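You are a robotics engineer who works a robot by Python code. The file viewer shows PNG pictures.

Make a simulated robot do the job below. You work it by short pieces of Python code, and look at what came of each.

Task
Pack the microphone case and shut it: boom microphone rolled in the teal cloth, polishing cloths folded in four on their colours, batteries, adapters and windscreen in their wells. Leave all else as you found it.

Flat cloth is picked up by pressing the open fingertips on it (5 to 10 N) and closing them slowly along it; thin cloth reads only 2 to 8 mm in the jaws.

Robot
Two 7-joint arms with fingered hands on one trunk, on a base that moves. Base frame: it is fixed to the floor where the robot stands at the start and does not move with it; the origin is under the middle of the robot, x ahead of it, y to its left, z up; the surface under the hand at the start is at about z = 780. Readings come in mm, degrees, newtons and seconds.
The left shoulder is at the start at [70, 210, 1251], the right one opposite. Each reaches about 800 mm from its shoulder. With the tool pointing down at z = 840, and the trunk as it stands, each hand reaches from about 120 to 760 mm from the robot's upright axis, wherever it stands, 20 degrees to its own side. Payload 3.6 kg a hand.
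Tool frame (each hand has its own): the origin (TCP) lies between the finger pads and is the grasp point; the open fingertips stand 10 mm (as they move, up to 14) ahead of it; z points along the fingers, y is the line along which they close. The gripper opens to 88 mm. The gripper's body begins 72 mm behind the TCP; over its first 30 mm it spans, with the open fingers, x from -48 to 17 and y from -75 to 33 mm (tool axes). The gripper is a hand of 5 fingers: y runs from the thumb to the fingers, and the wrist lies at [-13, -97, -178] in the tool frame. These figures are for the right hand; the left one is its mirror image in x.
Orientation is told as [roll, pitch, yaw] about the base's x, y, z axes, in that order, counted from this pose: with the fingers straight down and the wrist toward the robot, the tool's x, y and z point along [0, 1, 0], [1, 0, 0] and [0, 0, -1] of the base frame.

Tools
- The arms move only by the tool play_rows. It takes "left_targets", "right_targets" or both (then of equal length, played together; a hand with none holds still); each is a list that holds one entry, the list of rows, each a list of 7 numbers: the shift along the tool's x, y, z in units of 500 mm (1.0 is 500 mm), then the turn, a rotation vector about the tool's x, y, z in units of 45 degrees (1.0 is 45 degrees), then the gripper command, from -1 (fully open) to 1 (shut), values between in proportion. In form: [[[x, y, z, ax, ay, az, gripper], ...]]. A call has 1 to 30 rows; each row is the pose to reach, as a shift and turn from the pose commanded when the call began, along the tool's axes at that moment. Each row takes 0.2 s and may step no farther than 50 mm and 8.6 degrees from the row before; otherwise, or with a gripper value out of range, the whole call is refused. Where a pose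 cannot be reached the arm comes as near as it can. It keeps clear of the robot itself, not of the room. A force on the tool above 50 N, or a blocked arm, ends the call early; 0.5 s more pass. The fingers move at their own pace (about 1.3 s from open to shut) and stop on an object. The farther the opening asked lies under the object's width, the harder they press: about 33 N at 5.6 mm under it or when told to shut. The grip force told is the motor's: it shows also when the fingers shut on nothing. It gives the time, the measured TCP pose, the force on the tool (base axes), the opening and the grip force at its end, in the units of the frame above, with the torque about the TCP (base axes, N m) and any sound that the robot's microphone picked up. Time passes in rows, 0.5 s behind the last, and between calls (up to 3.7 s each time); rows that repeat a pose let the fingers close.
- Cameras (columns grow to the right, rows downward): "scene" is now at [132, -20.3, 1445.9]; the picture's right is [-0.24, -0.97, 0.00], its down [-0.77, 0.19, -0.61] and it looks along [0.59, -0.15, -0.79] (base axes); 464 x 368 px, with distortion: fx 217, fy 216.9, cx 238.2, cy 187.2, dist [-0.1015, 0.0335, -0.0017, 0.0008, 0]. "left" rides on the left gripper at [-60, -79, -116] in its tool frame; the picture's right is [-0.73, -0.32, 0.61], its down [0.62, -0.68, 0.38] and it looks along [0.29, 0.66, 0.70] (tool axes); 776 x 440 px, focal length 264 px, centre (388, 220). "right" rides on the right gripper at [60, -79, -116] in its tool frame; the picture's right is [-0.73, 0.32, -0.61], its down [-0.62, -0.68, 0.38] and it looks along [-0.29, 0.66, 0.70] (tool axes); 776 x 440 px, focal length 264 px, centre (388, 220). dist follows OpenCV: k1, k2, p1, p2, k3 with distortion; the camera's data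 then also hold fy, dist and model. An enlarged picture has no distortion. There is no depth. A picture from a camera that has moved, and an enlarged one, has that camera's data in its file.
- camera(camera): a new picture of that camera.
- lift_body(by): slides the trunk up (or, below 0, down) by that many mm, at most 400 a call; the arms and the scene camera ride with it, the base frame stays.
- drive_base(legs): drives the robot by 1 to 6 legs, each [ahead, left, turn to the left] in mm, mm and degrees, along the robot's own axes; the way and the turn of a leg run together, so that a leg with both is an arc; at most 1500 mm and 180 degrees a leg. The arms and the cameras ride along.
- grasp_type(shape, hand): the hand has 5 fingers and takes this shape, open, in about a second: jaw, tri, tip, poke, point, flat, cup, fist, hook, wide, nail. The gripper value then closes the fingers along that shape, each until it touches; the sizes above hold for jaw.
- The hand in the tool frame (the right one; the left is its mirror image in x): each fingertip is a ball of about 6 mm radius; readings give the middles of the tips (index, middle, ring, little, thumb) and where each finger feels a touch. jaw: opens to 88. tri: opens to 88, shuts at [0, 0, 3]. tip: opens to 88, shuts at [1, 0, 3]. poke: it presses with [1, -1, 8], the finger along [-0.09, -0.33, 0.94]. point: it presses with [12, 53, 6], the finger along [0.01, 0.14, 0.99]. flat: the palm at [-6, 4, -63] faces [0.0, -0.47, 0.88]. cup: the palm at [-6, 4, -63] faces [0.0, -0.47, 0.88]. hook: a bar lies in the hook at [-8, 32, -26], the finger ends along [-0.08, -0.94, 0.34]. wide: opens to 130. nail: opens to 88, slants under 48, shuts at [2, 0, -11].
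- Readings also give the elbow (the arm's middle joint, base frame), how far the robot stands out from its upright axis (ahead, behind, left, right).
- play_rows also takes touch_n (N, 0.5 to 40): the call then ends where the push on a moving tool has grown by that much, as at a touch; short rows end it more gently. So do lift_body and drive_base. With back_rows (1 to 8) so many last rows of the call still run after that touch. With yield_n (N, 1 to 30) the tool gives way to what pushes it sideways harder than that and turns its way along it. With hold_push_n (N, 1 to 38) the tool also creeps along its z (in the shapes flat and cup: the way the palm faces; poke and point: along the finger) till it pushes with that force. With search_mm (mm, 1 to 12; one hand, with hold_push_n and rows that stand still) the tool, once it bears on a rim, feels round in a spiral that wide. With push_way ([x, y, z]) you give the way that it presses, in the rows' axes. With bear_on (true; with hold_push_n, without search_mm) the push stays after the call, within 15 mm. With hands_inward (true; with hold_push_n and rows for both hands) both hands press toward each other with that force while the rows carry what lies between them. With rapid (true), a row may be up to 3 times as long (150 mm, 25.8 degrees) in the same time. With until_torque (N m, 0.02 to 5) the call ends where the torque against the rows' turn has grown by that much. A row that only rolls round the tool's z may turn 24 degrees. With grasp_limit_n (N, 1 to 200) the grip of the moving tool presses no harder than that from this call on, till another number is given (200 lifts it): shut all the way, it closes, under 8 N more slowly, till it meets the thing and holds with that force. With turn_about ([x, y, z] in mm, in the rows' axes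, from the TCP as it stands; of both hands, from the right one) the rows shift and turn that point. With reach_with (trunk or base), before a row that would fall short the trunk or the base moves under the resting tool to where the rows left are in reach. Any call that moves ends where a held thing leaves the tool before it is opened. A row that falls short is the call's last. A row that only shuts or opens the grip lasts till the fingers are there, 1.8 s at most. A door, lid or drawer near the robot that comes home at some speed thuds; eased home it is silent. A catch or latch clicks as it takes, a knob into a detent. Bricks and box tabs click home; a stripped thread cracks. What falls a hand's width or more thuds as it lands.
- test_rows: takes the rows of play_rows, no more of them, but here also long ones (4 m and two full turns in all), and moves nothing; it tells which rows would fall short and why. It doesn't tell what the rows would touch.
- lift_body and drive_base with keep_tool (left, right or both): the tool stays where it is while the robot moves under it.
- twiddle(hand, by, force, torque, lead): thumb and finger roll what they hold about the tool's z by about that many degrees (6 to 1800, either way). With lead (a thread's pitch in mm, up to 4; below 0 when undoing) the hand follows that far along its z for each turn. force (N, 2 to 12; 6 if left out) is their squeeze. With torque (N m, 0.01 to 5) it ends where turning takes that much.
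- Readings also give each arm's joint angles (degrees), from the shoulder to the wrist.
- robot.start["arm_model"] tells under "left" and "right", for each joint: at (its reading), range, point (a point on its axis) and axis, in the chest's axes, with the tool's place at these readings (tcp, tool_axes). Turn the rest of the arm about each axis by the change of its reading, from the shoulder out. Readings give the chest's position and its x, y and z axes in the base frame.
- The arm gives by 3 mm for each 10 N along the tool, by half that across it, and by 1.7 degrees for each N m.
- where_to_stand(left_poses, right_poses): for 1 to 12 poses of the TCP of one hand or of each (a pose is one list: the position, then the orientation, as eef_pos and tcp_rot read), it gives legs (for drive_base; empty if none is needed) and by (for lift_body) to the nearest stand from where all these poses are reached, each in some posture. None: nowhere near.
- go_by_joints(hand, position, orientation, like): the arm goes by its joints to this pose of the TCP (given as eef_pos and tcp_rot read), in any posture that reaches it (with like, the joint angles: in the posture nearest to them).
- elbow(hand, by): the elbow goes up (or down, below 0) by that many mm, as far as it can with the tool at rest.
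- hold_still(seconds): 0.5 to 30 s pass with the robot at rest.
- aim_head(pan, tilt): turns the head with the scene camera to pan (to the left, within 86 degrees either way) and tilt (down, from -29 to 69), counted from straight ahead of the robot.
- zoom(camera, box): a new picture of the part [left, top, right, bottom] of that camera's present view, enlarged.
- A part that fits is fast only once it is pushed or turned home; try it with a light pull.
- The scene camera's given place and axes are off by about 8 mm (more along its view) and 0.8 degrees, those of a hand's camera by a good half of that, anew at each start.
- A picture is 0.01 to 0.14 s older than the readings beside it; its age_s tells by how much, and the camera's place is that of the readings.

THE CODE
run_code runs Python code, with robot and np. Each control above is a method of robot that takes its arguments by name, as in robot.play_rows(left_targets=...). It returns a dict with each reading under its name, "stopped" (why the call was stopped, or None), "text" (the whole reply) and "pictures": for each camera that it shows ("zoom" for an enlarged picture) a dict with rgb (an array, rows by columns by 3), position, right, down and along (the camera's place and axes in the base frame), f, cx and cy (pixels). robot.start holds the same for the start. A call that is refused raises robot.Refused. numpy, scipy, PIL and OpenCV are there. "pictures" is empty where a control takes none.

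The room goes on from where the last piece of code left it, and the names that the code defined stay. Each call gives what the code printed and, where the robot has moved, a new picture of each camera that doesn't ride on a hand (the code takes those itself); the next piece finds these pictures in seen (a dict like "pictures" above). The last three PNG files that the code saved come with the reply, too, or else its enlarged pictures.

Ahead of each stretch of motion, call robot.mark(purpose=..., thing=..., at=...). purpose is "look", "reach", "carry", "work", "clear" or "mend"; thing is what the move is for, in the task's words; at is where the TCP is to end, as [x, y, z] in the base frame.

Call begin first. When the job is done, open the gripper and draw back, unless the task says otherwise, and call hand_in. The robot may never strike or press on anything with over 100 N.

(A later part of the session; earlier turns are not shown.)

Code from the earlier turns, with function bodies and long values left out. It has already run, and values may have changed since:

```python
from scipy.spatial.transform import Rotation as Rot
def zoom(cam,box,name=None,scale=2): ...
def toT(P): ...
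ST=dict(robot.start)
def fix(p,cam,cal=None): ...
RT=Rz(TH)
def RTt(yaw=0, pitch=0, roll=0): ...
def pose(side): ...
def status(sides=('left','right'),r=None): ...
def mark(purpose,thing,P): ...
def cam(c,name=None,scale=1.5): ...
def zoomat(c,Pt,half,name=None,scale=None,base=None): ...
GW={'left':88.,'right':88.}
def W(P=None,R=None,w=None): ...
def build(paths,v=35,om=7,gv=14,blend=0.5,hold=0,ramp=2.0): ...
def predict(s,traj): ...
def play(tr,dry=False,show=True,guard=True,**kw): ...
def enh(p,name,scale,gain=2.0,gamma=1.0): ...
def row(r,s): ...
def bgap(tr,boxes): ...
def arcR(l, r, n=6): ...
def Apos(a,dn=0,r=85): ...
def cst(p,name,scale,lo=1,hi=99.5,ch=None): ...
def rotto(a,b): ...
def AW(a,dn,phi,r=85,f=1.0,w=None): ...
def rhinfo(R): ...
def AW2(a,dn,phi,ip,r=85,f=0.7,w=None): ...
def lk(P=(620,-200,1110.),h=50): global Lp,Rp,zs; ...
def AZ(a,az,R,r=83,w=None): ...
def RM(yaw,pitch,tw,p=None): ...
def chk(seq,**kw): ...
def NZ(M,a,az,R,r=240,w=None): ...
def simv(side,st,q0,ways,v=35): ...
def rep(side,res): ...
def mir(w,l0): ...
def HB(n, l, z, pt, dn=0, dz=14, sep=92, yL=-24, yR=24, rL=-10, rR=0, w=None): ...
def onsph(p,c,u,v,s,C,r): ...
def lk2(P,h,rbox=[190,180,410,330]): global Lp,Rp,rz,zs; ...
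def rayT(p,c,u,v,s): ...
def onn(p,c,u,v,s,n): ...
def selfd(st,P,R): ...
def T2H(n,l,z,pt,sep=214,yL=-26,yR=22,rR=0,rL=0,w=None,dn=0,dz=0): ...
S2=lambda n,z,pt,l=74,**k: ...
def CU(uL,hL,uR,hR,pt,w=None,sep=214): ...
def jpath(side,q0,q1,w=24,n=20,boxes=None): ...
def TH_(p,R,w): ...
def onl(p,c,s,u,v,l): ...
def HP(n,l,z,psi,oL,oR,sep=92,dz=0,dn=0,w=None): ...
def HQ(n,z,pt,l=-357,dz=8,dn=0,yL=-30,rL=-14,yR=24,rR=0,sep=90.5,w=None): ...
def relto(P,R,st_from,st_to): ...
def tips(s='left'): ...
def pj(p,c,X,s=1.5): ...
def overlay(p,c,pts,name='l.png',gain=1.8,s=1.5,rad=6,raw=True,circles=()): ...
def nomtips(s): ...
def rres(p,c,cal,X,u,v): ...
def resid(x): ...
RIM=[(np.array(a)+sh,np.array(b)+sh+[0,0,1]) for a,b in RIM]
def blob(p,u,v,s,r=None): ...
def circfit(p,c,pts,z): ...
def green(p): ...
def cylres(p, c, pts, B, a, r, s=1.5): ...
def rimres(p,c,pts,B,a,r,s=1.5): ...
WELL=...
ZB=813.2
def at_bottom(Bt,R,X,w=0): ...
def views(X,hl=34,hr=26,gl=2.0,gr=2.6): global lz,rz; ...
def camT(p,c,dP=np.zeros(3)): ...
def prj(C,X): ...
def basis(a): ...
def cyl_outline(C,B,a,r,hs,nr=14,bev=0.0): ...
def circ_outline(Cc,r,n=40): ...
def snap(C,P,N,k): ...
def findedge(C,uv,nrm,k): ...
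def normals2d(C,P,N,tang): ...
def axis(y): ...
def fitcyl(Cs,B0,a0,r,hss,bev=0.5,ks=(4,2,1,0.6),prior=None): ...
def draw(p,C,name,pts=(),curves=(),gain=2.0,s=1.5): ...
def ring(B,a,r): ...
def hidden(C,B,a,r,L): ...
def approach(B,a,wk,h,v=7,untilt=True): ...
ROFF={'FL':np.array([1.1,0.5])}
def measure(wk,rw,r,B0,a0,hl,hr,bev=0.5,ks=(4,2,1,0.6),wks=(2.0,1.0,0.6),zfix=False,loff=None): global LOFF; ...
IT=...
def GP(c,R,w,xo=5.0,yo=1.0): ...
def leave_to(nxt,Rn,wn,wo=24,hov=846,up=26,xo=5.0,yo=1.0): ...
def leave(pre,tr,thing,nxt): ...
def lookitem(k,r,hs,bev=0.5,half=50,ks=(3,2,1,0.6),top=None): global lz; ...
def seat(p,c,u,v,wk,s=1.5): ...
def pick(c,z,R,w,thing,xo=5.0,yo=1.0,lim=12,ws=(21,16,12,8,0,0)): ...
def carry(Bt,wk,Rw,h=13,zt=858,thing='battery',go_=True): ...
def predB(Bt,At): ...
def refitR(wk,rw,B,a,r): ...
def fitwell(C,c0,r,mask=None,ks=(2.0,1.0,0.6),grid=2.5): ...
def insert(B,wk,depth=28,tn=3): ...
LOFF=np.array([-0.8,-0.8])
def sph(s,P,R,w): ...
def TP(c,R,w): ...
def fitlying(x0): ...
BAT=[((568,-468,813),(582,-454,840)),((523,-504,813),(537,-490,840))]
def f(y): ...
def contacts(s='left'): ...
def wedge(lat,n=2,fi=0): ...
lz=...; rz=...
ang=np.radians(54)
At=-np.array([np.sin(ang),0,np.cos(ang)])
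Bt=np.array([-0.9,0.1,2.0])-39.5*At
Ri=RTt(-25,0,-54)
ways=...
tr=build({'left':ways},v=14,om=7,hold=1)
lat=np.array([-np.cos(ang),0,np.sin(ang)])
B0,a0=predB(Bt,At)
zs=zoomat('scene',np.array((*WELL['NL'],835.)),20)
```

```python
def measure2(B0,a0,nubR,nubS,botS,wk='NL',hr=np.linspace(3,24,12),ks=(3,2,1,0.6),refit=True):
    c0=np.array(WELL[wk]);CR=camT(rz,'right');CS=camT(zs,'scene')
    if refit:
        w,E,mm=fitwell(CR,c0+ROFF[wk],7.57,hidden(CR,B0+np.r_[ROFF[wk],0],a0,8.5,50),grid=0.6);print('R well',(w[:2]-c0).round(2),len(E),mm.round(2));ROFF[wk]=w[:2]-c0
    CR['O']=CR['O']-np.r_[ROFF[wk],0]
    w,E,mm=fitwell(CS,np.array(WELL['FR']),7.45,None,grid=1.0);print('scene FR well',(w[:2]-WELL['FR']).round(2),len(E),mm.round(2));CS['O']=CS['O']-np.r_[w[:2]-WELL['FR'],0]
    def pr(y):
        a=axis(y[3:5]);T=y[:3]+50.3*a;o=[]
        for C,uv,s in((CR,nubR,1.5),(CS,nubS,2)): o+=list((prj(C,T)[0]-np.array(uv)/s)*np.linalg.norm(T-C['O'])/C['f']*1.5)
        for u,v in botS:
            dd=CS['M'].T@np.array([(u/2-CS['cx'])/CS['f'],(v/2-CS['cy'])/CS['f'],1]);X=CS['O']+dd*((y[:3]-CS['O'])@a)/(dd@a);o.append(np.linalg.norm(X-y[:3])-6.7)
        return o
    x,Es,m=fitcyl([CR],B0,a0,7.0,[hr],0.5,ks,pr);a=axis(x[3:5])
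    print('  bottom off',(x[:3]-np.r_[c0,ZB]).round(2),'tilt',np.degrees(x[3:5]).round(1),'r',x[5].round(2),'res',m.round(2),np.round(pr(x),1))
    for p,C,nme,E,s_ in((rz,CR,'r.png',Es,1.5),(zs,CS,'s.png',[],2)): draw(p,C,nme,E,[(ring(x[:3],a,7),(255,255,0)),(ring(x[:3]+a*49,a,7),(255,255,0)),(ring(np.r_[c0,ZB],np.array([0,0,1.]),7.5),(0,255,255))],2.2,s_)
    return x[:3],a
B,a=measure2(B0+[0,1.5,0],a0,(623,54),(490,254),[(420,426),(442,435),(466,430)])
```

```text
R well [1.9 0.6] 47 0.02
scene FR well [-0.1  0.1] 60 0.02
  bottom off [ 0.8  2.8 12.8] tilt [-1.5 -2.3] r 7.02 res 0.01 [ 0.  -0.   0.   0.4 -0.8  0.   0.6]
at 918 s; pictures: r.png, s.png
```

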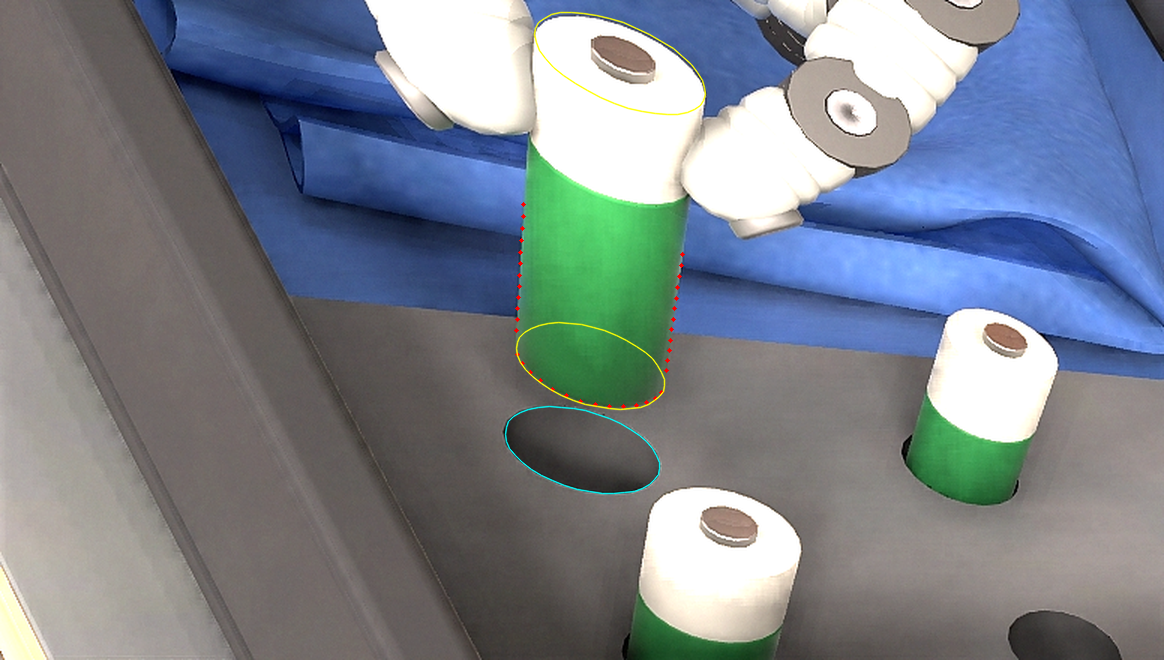

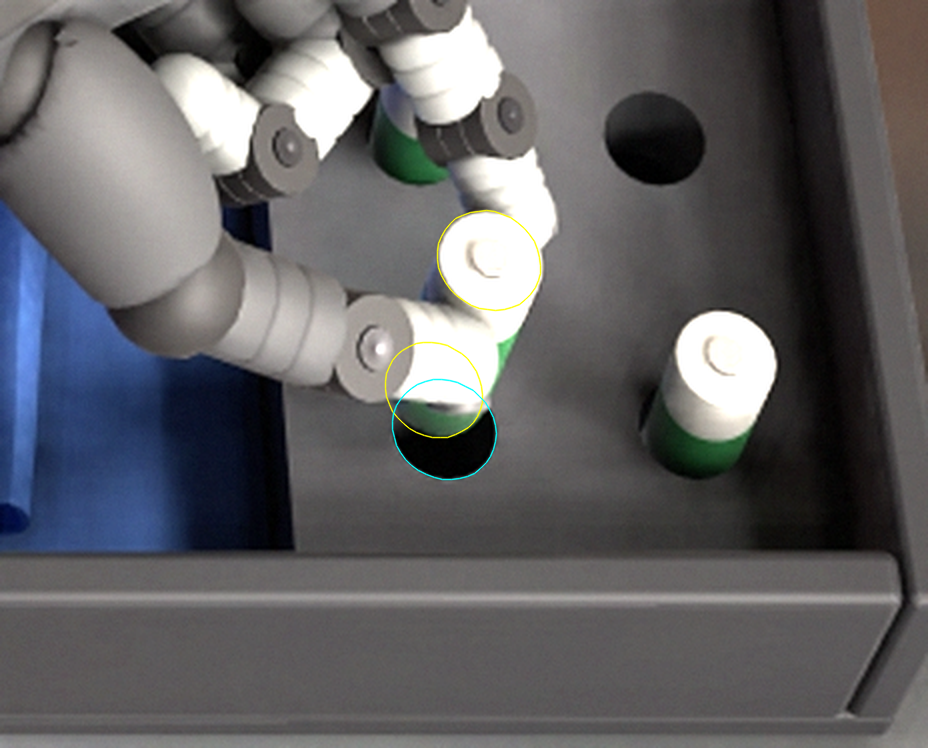

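```python
def measure2(B0,a0,nubR,nubS,botS,sideS=(),wk='NL',hr=np.linspace(3,24,12),ks=(2,1,0.6),refit=True,L=None):
    c0=np.array(WELL[wk]);CR=camT(rz,'right');CS=camT(zs,'scene')
    if refit:
        w,E,mm=fitwell(CR,c0+ROFF[wk],7.57,hidden(CR,B0+np.r_[ROFF[wk],0],a0,8.5,50),grid=0.6);print('R well',(w[:2]-c0).round(2),len(E),mm.round(2))
        if len(E)>15 and mm<0.06: ROFF[wk]=w[:2]-c0
    CR['O']=CR['O']-np.r_[ROFF[wk],0]
    w,E,mm=fitwell(CS,np.array(WELL['FR']),7.45,None,grid=1.0);CS['O']=CS['O']-np.r_[w[:2]-WELL['FR'],0]
    dS=lambda u,v:CS['M'].T@np.array([(u/2-CS['cx'])/CS['f'],(v/2-CS['cy'])/CS['f'],1])
    def pr(y):
        a=axis(y[3:5]);o=[]
        Ls=np.arange(48,53,0.05);T=y[:3]+Ls[:,None]*a;e=np.linalg.norm(prj(CR,T)-np.array(nubR)/1.5,axis=1);k=np.clip(e.argmin(),1,len(Ls)-2);pr.L=Ls[k]
        for C,uv,s in((CR,nubR,1.5),(CS,nubS,2)): o+=list((prj(C,T[k])[0]-np.array(uv)/s)*np.linalg.norm(T[k]-C['O'])/C['f'])
        for u,v in botS: dd=dS(u,v);X=CS['O']+dd*((y[:3]-CS['O'])@a)/(dd@a);o.append((np.linalg.norm(X-y[:3])-6.7))
        for u,v in sideS: nr=np.cross(dS(u,v),a);o.append(abs((CS['O']-y[:3])@nr)/np.linalg.norm(nr)-7)
        return o
    x,Es,m=fitcyl([CR],B0,a0,7.0,[hr],0.5,ks,pr);a=axis(x[3:5])
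    print('  bottom off',(x[:3]-np.r_[c0,ZB]).round(2),'tilt',np.degrees(x[3:5]).round(1),'r',x[5].round(2),'res',m.round(2),np.round(pr(x),1),'L',pr.L)
    for p,C,nme,E,s_ in((rz,CR,'r.png',Es,1.5),(zs,CS,'s.png',[],2)): draw(p,C,nme,E,[(ring(x[:3],a,7),(255,255,0)),(ring(x[:3]+a*49,a,7),(255,255,0)),(ring(np.r_[c0,ZB],np.array([0,0,1.]),7.5),(0,255,255))],2.2,s_)
    return x[:3],a
B,a=measure2(B+[-0.3,-1,0.8],np.array([-0.02,-0.02,1]),(623,54),(490,255),[(408,412),(420,426),(442,435),(466,430),(481,417)],[(515,341),(501,374),(424,296)])
```

```text
R well [1.9 0.6] 51 0.02
  bottom off [ 0.5  1.8 13.7] tilt [-1.1 -1.2] r 6.99 res 0.04 [ 0.1 -0.   0.   0.1 -0.6 -0.2  0.  -0.  -0.   0.1 -0.  -0.5] L 49.34999999999992
at 918 s; pictures: r.png, s.png
```

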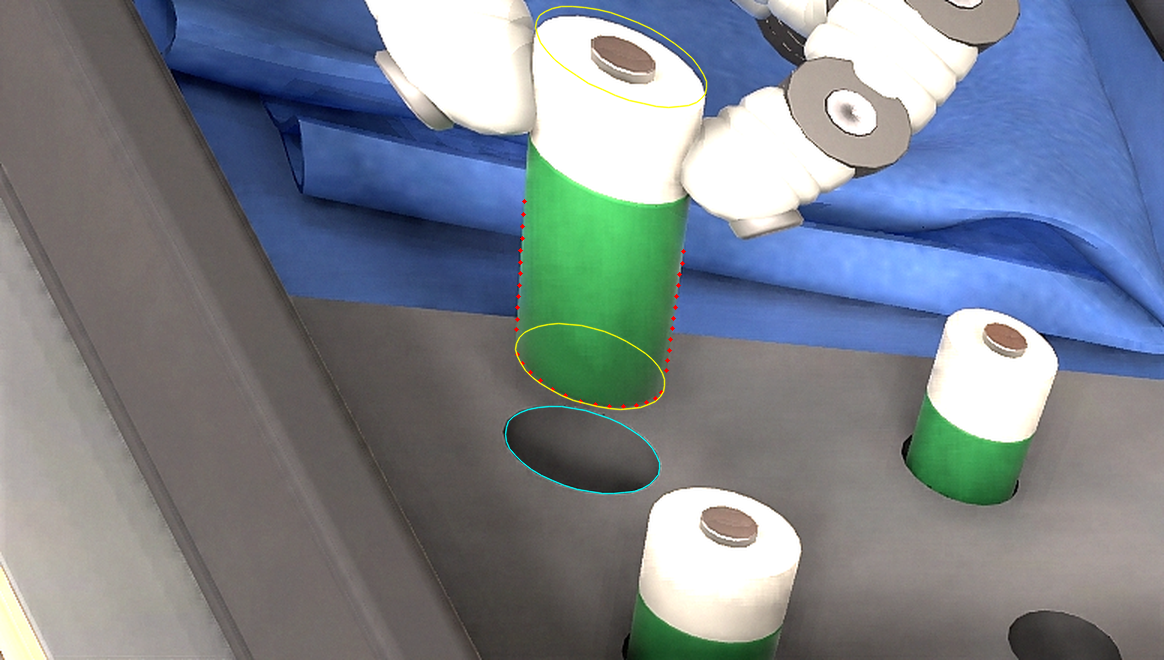

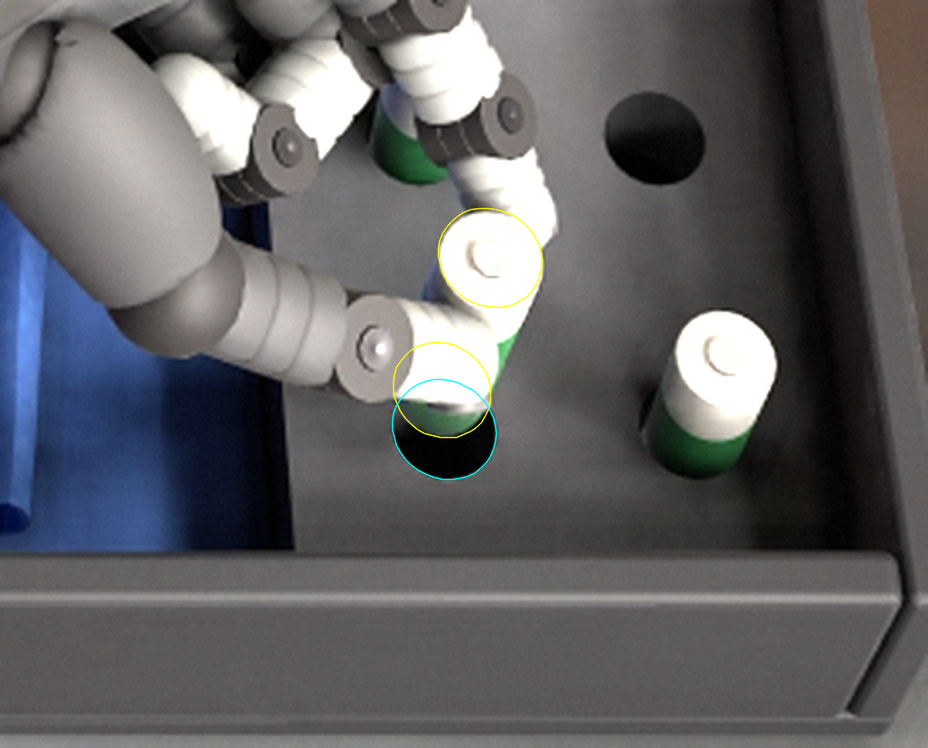

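```python
tr,X,a1=approach(B,a,'NL',2.5)
mark('mend','battery',tr['left'][-1][0]);play(tr);o=wedge(lat,0)
rz=zoomat('right',np.array((*WELL['NL'],835.)),99);zs=zoomat('scene',np.array((*WELL['NL'],835.)),20)
CR=camT(rz,'right',-np.r_[ROFF['NL'],0]);CS=camT(zs,'scene')
for p,C,nme,s_ in((rz,CR,'r.png',1.5),(zs,CS,'s.png',2)): draw(p,C,nme,[],[(ring(X,a1,7),(255,255,0)),(ring(X+48*a1,a1,7),(255,255,0)),(ring(np.r_[WELL['NL'],ZB],np.array([0,0,1.]),7.5),(0,255,255))],2.2,s_)
```

```text
t=919.4 L P [ 531.1 -458.7  853.1] ypr [-24.9  -0.4 -55.4] w 14.9 gf 5.2 F [-0.3 -0.6 -0.4] elb [ 383.  -50. 1084.] sw 64 q [23, 33, -67, 84, 92, -8, 10]
   touch left [[-1.2, 6.6, 1.9], None, None, None, [-1.5, -6.8, 2.0]]
wedge [0.1] mean 0.05 sep 22.0 mid [-1.4 -0.1  2. ] gf 5.2
at 919 s; pictures: scene, r.png, s.png
```

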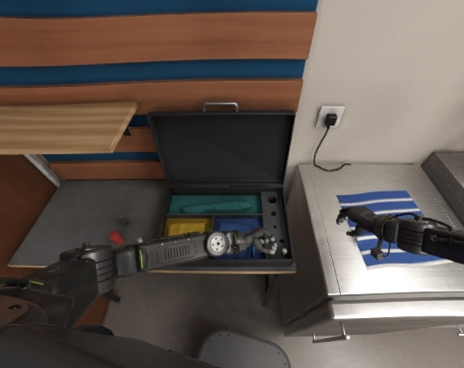

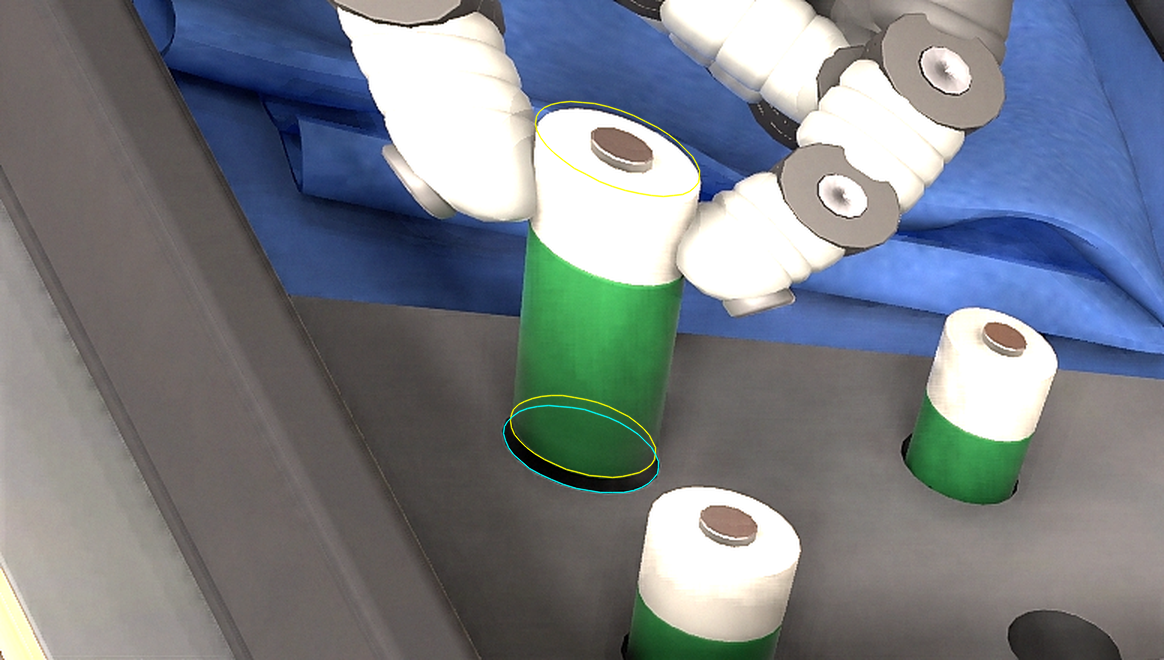

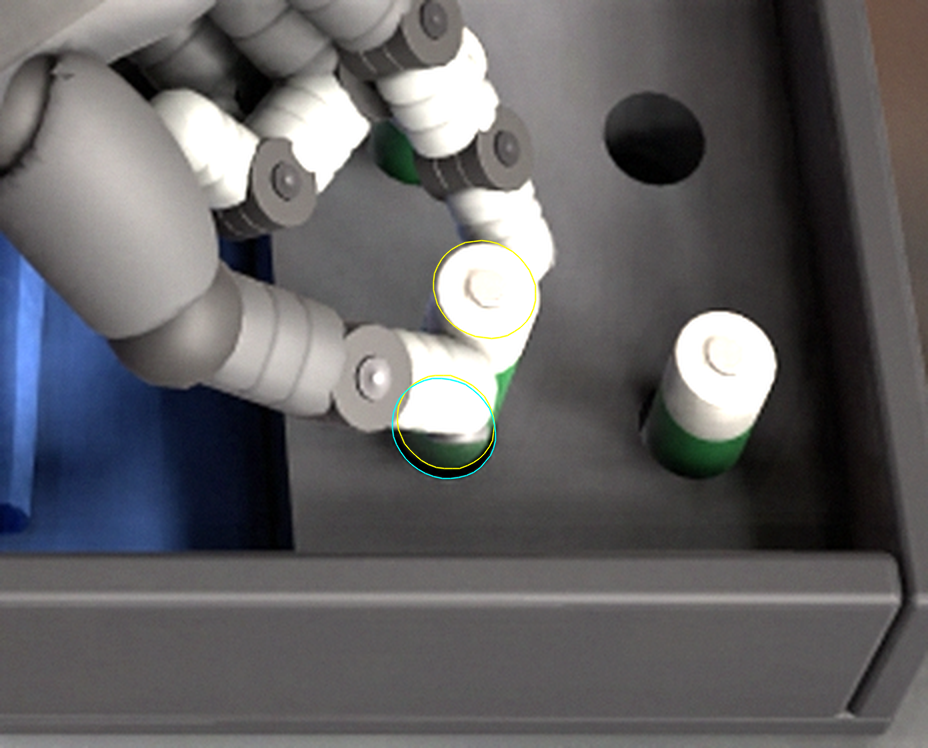

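```python
B=X+[0.3,0,0.0]
r=insert(B,'NL',12,tn=2)
rz=zoomat('right',np.array((*WELL['NL'],835.)),99);enh(rz,'r.png',1.5,2.2);zs=zoomat('scene',np.array((*WELL['NL'],835.)),20);enh(zs,'s.png',2,2.2)
```

```text
t=921.7 L P [ 530.5 -459.2  838.6] ypr [-24.9  -0.4 -55.4] w 14.9 gf 4.8 F [0.4 0.6 0.2] elb [ 368.  -59. 1066.] sw 58 q [19, 30, -61, 80, 99, -11, -2]
   touch left [[-0.5, 7.0, 2.1], None, None, None, [-1.7, -7.8, 1.6]]
depth 12.0
at 922 s; pictures: scene, r.png, s.png
```

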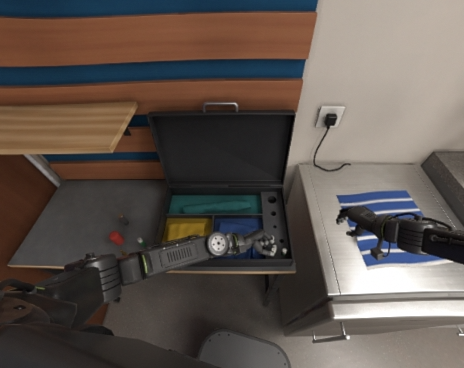

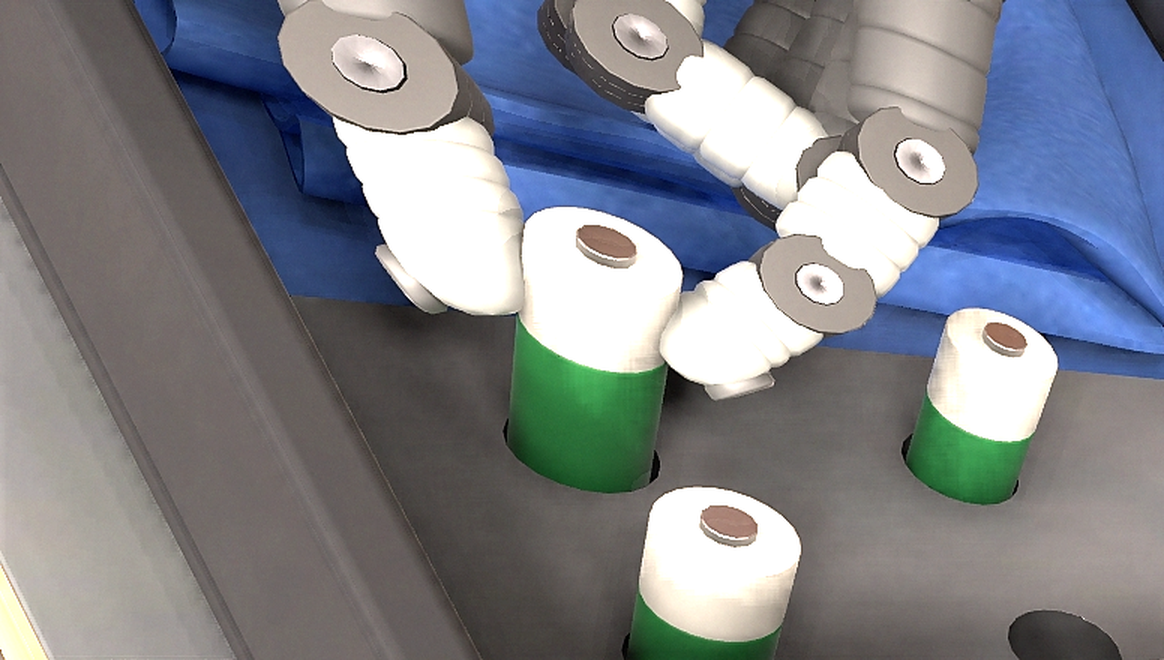

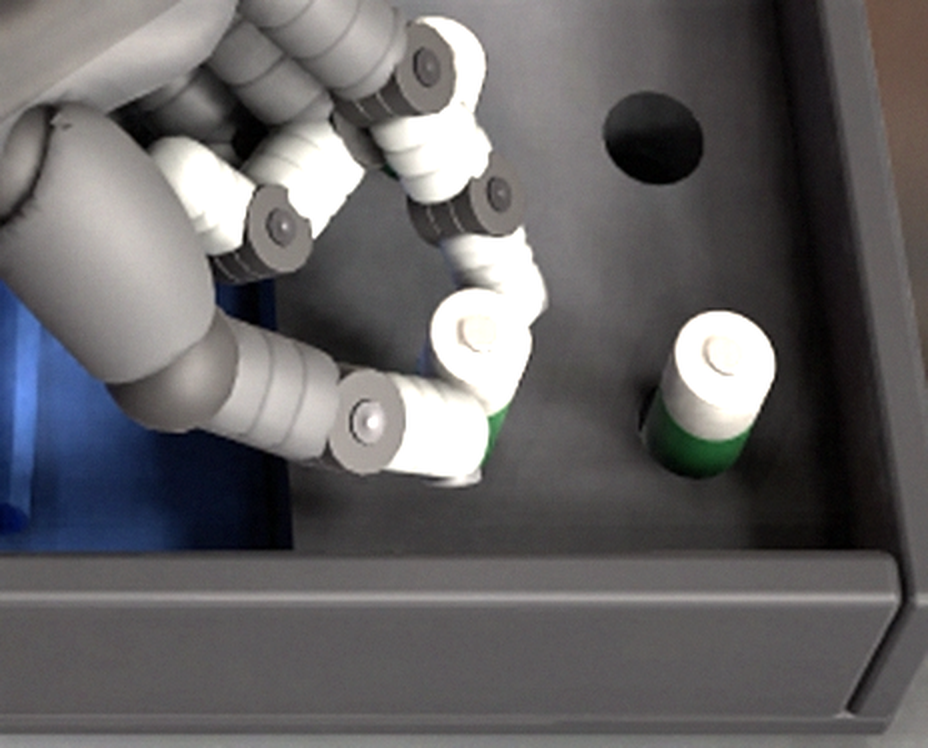

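```python
CT=[]
def sample_cam():
    p=fix(cam('left'),'left');P,R=pose('left');M=np.array([R.T@RT.T@p[k] for k in('right','down','along')]);o=R.T@(toT(p['position'])-P);CT.append((o,M));print('cam in tool',o.round(2),Rot.from_matrix(M@CT[0][1].T).as_rotvec(degrees=True).round(2))
sample_cam()
P,R=pose('left');Rg=RTt(8,4,0)
pre=[(P,R,17),(P+[0,0,1],R,20),(P+[0,0,4],R,21)]
g=TP((*IT['bat4'][:2]+[0.2,-1.6],845),Rg,22);GW['left']=21
tr=build({'left':[W(P+[0,3,32],R,21),W((540,-400,895),RTt(-18,2,-36),22),W((562,-90,888),Rg,22),g]},v=30,om=7,hold=1);chk(tr);print(bgap(tr,RIM+BAT));print(predict('left',tr['left'])[::2,5:].round())
```

```text
cam in tool [ -66.4  -75.2 -117.6] [-0.  0.  0.]
n 21 hgap (184, 1, (1, 0))
  left err 1.3 elb [ 281.  130. 1210.  108.] q [-26.  70. -20. 106.  -2. -38.  90.] qmin [-26.  32. -71.  83.  -2. -55.   6.] qmax [ 26.  70. -20. 121.  95.  -6.  90.]
{'left': (5.8, 0.0, 0.0, 16.0)}
[[ 22.  32. -65.  83.  95.  -9.   6.]
 [ 20.  38. -62.  95.  42. -15.  57.]
 [  9.  38. -47. 107.  23. -34.  62.]
 [  4.  43. -42. 114.  16. -41.  66.]
 [ -2.  49. -37. 118.  12. -45.  70.]
 [ -7.  54. -33. 120.   8. -49.  74.]
 [-12.  59. -29. 121.   5. -52.  78.]
 [-17.  64. -25. 121.   2. -55.  83.]
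 [-22.  68. -22. 115.  -0. -50.  87.]
 [-26.  70. -21. 107.  -2. -40.  90.]
 [-26.  70. -20. 106.  -2. -38.  90.]]
at 922 s; pictures: none, as the robot has not moved
```

```python
pre=[(P,R,17),(P+[0,0,1],R,20),(P+[0,0,4],R,21),(P+[0,0,9],R,21),(P+[0,0,15],R,21)]
GW['left']=0;mark('clear','battery',P+[0,0,15]);play({'left':pre},show=False)
P,R=pose('left')
tr=build({'left':[W(P+[0,8,22],R,21),W((540,-400,895),RTt(-18,2,-36),22),W((562,-90,888),Rg,22),g]},v=30,om=7,hold=1)
mark('reach','battery',g[0]);play(tr)
sample_cam();print(ST['left_fingertips'])
LO2=np.array([0.2,-1.6]);c=lookitem('bat4',7.0,np.linspace(3,42,16),half=62)
overlay(lz,'left',tips()[[0,4]],'o.png',raw=False)
rz=zoom('right',[90,70,350,180]);enh(rz,'r.png',1.5,2.4)
```

```text
t=928.7 L P [570.8  -9.2 845.1] ypr [ 7.8  4.  -0.3] w 22.4 gf 0.2 F [ 0.   1.5 -0.4] elb [ 237.  106. 1171.] sw 93 q [-32, 58, -7, 105, 4, -37, 72]
cam in tool [ -63.1  -74.7 -116.8] [-0.   0.   0.2]
[[-0.7, 16.4, 2.9], [7.9, -3.5, -40.0], [21.1, -5.0, -46.7], [30.6, -6.9, -51.9], [-0.6, -17.5, 2.4]]
bat4 at [570.6  -8.  780.2] shift [ 0.4 -0.4] r 7.04 res 0.05
at 929 s; pictures: scene, l.png, o.png, r.png
```

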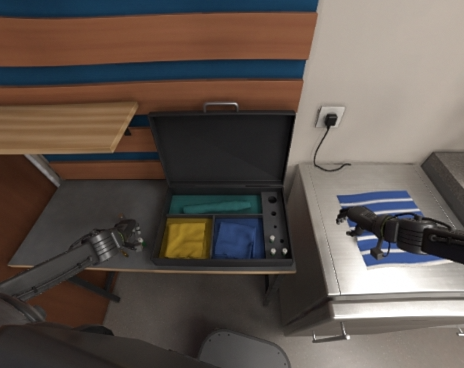

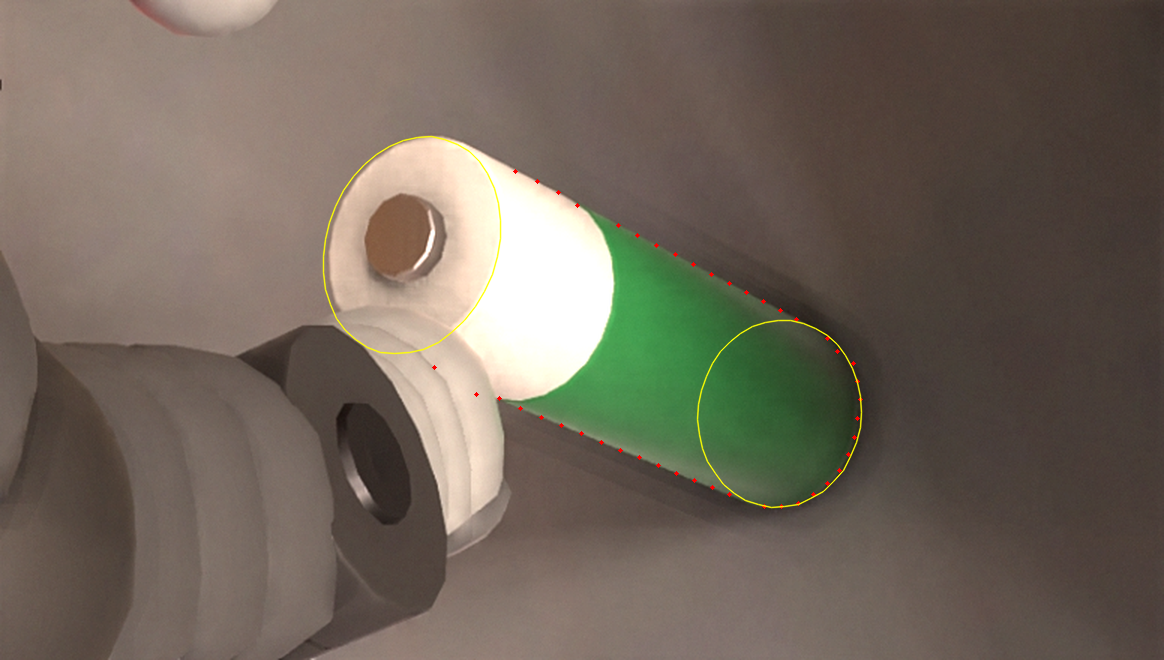

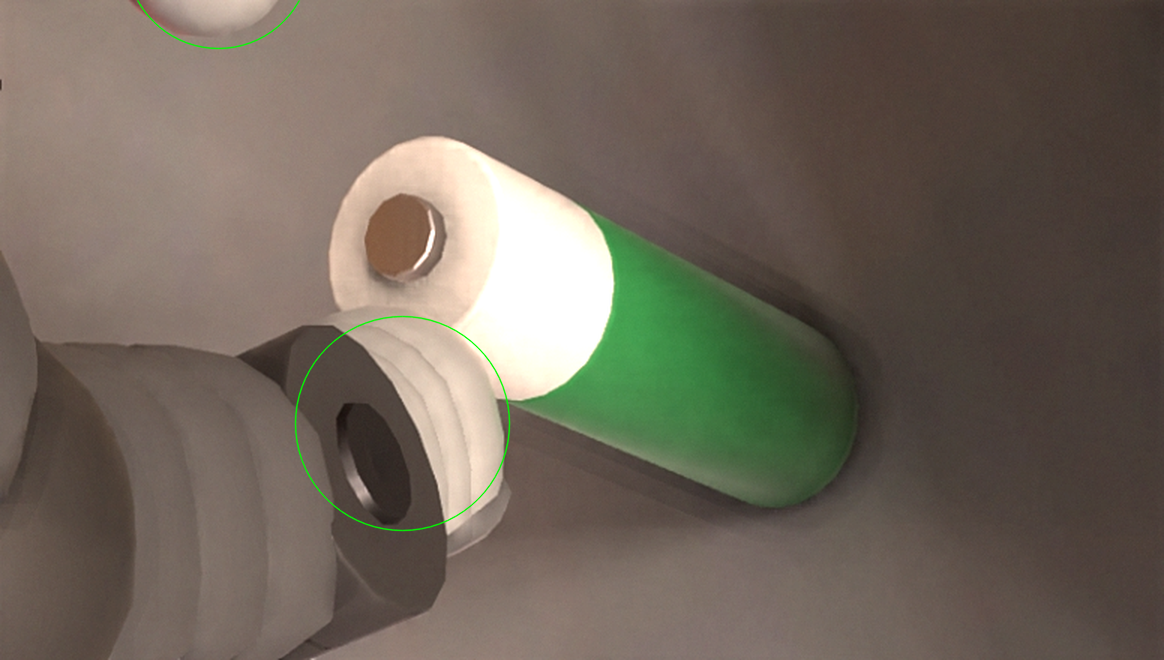

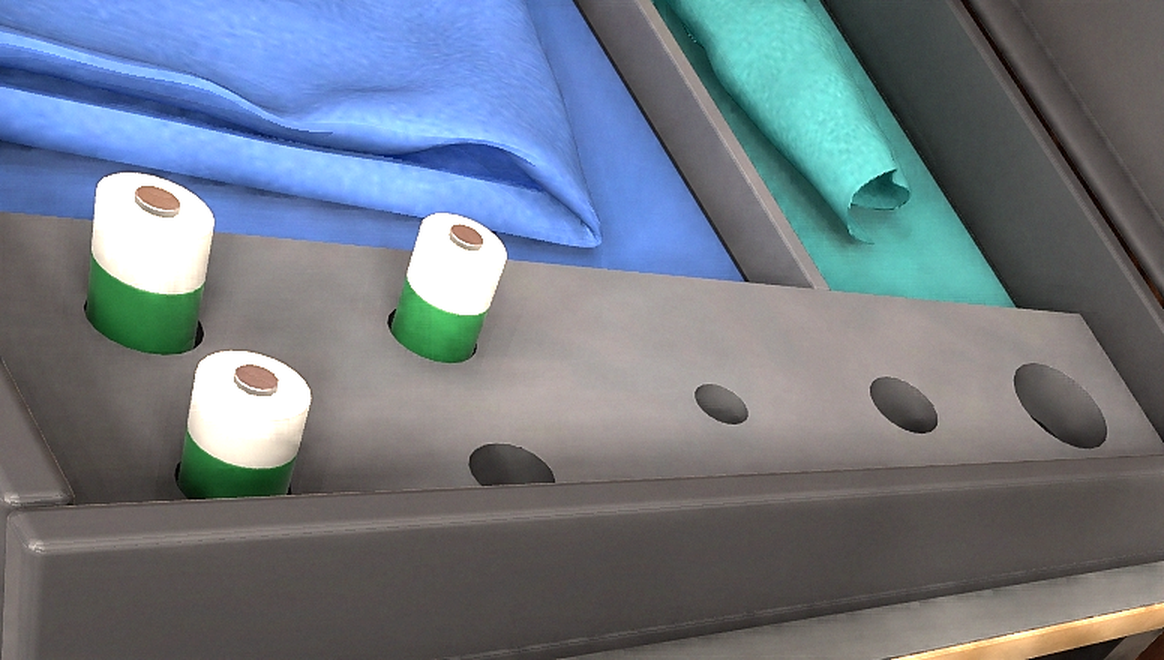

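```python
import inspect
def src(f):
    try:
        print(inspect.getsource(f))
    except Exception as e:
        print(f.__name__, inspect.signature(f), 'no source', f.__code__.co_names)
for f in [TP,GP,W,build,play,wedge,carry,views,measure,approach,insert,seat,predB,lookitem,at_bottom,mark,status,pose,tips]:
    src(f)
status()
```

```text
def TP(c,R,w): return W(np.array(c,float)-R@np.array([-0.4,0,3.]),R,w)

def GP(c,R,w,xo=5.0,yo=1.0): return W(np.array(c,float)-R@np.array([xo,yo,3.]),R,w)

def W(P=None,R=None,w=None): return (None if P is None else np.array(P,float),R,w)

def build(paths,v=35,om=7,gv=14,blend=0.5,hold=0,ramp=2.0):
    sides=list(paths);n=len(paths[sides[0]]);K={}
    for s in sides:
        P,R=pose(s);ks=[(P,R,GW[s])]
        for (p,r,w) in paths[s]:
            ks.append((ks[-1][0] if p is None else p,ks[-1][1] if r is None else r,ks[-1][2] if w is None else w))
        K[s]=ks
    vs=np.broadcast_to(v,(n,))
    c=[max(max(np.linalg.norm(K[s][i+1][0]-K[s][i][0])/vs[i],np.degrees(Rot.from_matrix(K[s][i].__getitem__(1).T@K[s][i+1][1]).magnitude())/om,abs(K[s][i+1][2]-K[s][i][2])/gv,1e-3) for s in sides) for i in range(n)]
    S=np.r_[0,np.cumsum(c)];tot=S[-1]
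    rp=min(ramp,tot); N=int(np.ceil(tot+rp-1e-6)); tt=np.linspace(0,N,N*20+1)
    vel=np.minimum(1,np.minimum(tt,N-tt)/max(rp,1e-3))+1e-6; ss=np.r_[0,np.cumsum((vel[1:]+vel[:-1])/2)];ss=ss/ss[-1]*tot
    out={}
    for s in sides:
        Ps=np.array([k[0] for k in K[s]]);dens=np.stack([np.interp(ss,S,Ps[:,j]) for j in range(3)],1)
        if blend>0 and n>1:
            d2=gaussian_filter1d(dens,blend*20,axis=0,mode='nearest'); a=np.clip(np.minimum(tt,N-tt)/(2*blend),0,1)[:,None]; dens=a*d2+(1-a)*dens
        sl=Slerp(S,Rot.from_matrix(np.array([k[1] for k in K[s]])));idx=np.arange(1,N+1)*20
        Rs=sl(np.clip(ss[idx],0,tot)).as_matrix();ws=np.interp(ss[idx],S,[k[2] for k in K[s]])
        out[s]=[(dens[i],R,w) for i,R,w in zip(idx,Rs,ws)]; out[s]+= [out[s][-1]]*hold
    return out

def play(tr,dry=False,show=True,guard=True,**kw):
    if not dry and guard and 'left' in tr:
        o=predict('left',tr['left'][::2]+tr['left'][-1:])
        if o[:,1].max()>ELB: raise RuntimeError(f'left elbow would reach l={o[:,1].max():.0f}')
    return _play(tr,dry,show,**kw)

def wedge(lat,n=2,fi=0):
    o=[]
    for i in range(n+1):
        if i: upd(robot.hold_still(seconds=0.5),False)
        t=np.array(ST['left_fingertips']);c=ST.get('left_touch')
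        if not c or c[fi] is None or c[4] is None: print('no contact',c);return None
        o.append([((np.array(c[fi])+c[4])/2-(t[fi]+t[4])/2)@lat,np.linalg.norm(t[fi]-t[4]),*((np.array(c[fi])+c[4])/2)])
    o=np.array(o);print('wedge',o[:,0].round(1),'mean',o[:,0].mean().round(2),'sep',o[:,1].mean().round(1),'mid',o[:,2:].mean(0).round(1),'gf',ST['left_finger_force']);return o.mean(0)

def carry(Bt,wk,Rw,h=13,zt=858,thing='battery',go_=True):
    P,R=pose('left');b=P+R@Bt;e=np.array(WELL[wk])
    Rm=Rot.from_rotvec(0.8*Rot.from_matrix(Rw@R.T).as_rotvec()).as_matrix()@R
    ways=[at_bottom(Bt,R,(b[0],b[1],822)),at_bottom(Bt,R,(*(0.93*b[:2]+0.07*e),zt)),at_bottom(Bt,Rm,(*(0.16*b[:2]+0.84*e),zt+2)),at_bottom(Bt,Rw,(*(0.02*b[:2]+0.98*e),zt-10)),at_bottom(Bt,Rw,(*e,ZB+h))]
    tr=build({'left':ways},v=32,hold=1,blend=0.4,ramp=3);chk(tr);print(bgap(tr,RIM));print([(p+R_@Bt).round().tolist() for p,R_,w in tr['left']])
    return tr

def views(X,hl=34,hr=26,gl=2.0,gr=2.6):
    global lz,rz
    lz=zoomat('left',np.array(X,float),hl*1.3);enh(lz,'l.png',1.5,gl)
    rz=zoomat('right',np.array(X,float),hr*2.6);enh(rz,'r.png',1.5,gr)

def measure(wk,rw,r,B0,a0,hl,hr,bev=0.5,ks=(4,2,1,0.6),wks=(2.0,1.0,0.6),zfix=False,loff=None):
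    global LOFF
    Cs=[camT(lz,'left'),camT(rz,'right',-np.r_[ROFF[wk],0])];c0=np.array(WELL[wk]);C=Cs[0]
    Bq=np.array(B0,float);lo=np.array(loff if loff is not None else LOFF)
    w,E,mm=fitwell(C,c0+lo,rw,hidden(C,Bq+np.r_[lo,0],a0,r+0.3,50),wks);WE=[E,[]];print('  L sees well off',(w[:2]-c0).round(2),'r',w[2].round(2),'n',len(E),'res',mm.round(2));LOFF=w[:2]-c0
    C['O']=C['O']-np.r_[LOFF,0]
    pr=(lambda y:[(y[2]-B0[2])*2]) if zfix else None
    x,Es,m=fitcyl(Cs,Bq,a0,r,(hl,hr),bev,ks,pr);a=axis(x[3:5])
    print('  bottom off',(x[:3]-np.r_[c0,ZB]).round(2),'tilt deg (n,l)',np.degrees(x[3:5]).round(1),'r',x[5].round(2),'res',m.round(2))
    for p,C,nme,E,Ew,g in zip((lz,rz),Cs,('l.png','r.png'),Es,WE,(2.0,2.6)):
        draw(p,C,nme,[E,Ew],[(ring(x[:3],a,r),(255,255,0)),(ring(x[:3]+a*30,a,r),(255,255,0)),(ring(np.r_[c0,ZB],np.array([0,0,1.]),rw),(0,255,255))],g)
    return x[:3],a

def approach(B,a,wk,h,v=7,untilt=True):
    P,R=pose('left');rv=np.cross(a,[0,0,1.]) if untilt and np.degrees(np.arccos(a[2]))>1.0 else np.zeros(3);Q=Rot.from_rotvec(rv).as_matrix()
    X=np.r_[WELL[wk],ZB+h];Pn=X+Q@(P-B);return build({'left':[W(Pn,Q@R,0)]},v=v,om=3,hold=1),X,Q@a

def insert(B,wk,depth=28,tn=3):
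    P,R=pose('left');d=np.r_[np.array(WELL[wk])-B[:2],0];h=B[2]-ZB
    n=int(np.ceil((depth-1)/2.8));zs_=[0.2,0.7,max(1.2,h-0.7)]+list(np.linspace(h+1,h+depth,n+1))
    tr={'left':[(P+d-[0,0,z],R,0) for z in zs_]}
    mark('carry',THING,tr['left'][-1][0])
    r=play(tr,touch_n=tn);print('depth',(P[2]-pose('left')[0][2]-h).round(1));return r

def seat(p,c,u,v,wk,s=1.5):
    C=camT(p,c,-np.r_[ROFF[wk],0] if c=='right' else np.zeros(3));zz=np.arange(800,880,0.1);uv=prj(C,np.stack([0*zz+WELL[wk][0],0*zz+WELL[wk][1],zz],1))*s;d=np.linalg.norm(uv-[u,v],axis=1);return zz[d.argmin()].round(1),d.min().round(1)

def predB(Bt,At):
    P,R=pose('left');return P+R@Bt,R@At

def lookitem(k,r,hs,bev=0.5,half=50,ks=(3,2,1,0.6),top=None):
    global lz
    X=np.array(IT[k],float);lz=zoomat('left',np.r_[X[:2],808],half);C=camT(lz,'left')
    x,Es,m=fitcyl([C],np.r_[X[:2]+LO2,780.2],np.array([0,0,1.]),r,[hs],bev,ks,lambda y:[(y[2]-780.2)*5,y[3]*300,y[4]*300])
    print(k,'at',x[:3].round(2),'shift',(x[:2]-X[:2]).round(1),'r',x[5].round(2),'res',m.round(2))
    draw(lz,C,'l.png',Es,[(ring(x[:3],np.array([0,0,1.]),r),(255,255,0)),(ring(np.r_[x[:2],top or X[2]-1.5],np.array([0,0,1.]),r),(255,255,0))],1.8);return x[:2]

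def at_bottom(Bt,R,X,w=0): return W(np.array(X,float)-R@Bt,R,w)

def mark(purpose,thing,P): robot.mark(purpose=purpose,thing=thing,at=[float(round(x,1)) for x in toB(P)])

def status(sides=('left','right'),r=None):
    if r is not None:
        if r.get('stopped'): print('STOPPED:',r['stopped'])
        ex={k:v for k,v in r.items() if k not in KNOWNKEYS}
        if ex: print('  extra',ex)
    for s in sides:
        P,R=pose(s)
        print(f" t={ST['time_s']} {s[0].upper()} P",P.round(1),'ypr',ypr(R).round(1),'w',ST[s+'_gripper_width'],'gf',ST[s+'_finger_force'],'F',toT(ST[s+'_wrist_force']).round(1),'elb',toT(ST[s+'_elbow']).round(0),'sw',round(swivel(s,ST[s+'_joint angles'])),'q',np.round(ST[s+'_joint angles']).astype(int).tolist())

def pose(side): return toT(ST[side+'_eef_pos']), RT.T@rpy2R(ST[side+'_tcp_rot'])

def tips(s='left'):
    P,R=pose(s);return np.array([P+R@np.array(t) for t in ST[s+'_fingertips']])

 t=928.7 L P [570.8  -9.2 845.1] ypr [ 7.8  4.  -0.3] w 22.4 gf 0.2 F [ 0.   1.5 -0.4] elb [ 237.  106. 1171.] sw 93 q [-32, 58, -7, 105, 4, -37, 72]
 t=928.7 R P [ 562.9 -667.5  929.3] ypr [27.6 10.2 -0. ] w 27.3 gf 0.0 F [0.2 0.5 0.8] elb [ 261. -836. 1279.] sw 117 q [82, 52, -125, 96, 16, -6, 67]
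at 929 s; pictures: none, as the robot has not moved
```

```python
print(c,WELL,ROFF,LOFF,BAT)
mark('reach','battery',(c[0],c[1],825))
tr=build({'left':[TP((c[0],c[1],823),Rg,22)]},v=10,hold=1)
play(tr,touch_n=4)
P,R,_=tr['left'][-1]
r=play({'left':[(P,R,w) for w in (17,14,11,6,0,0)]},grasp_limit_n=5)
wd=wedge(np.array([1,0,0.]))
print(tips().round(1))
lz=zoomat('left',np.array([c[0],c[1],812.]),50);enh(lz,'l.png',1.5,1.8)
```

```text
[570.6  -8. ] {'wind': (748.1, -478.5), 'xlr': (685.3, -478.7), 'brass': (630.4, -478.7), 'FL': (575.3, -460.8), 'FR': (575.3, -496.8), 'NL': (530.3, -460.8), 'NR': (530.3, -496.8)} {'FL': array([1.1, 0.5]), 'wind': array([2.3, 0.7]), 'xlr': array([2. , 0.7]), 'brass': array([1.7, 0.6]), 'FR': array([1.6, 0.4]), 'NL': array([1.9, 0.6]), 'NR': array([1.8, 0.2])} [2.  1.5] [((568, -468, 813), (582, -454, 840)), ((523, -504, 813), (537, -490, 840))]
 t=930.1 L P [569.8  -9.2 825.8] ypr [8.2 4.1 0.1] w 22.4 gf 0.1 F [ 0.5 -0.3  0.1] elb [ 232.   95. 1152.] sw 90 q [-28, 55, -9, 101, 2, -36, 70]
  extra {'left_mean force': [-0.05, -0.19, 0.09], 'right_mean force': [-0.03, -0.35, -0.26]}
 t=932.2 L P [570.4  -7.4 827.1] ypr [ 7.8  4.  -0. ] w 14.0 gf 4.7 F [ 1.1 -0.6  0.3] elb [ 238.   98. 1154.] sw 91 q [-29, 56, -9, 101, 2, -36, 70]
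   touch left [[-2.2, 5.8, 1.3], None, None, None, [-1.2, -8.0, 2.0]]
wedge [-1.2 -1.1 -1.3] mean -1.17 sep 21.8 mid [-1.7 -0.9  2.2] gf 5.0
[[579.5  -7.5 825.8]
 [563.6  -1.8 874.7]
 [557.9  11.7 881. ]
 [557.4  21.8 883.8]
 [557.8  -9.2 824. ]]
at 933 s; pictures: scene, l.png
```

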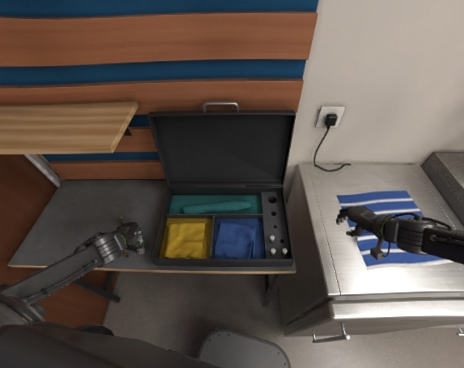

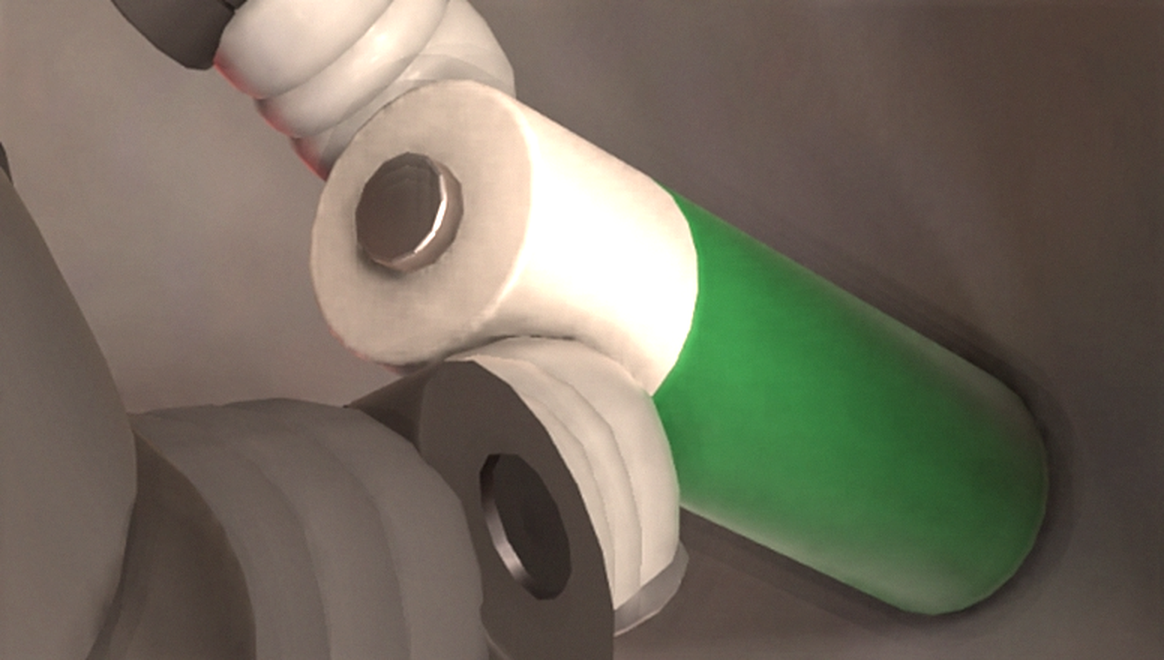

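```python
print(ST['left_fingertips'],ST['left_touch'])
wd=wedge(np.array([1,0,0.]),3)
print(ST['left_fingertips'],ST['left_touch'])
status(('left',))
c2=lookitem('bat4',7.0,np.linspace(3,42,14))
P,R=pose('left');print(R.T@(np.r_[c2,824]-P))
```

```text
[[-1.2, 9.0, 1.9], [6.6, -2.6, -47.9], [20.8, -5.9, -54.4], [30.8, -4.8, -57.2], [0.1, -12.8, 2.2]] [[-2.5, 6.3, 2.2], None, None, None, [-1.2, -7.8, 2.8]]
wedge [-1.3 -0.4 -1.  -0.9] mean -0.9 sep 21.8 mid [-1.4 -1.   2.1] gf 5.4
[[-1.2, 9.0, 1.9], [6.6, -2.6, -47.9], [20.8, -5.9, -54.4], [30.8, -4.8, -57.2], [0.1, -12.8, 2.2]] [[-1.6, 6.0, 2.1], None, None, None, [-1.3, -8.0, 1.7]]
 t=934.8 L P [570.3  -7.5 827.1] ypr [ 7.8  4.  -0. ] w 14.0 gf 5.4 F [-0.2 -0.4  0.5] elb [ 238.   98. 1154.] sw 91 q [-29, 56, -9, 101, 2, -36, 70]
bat4 at [569.2 -10.1 780.2] shift [-1.  -2.4] r 7.14 res 0.15
[-2.4 -1.7  3. ]
at 935 s; pictures: scene, l.png
```

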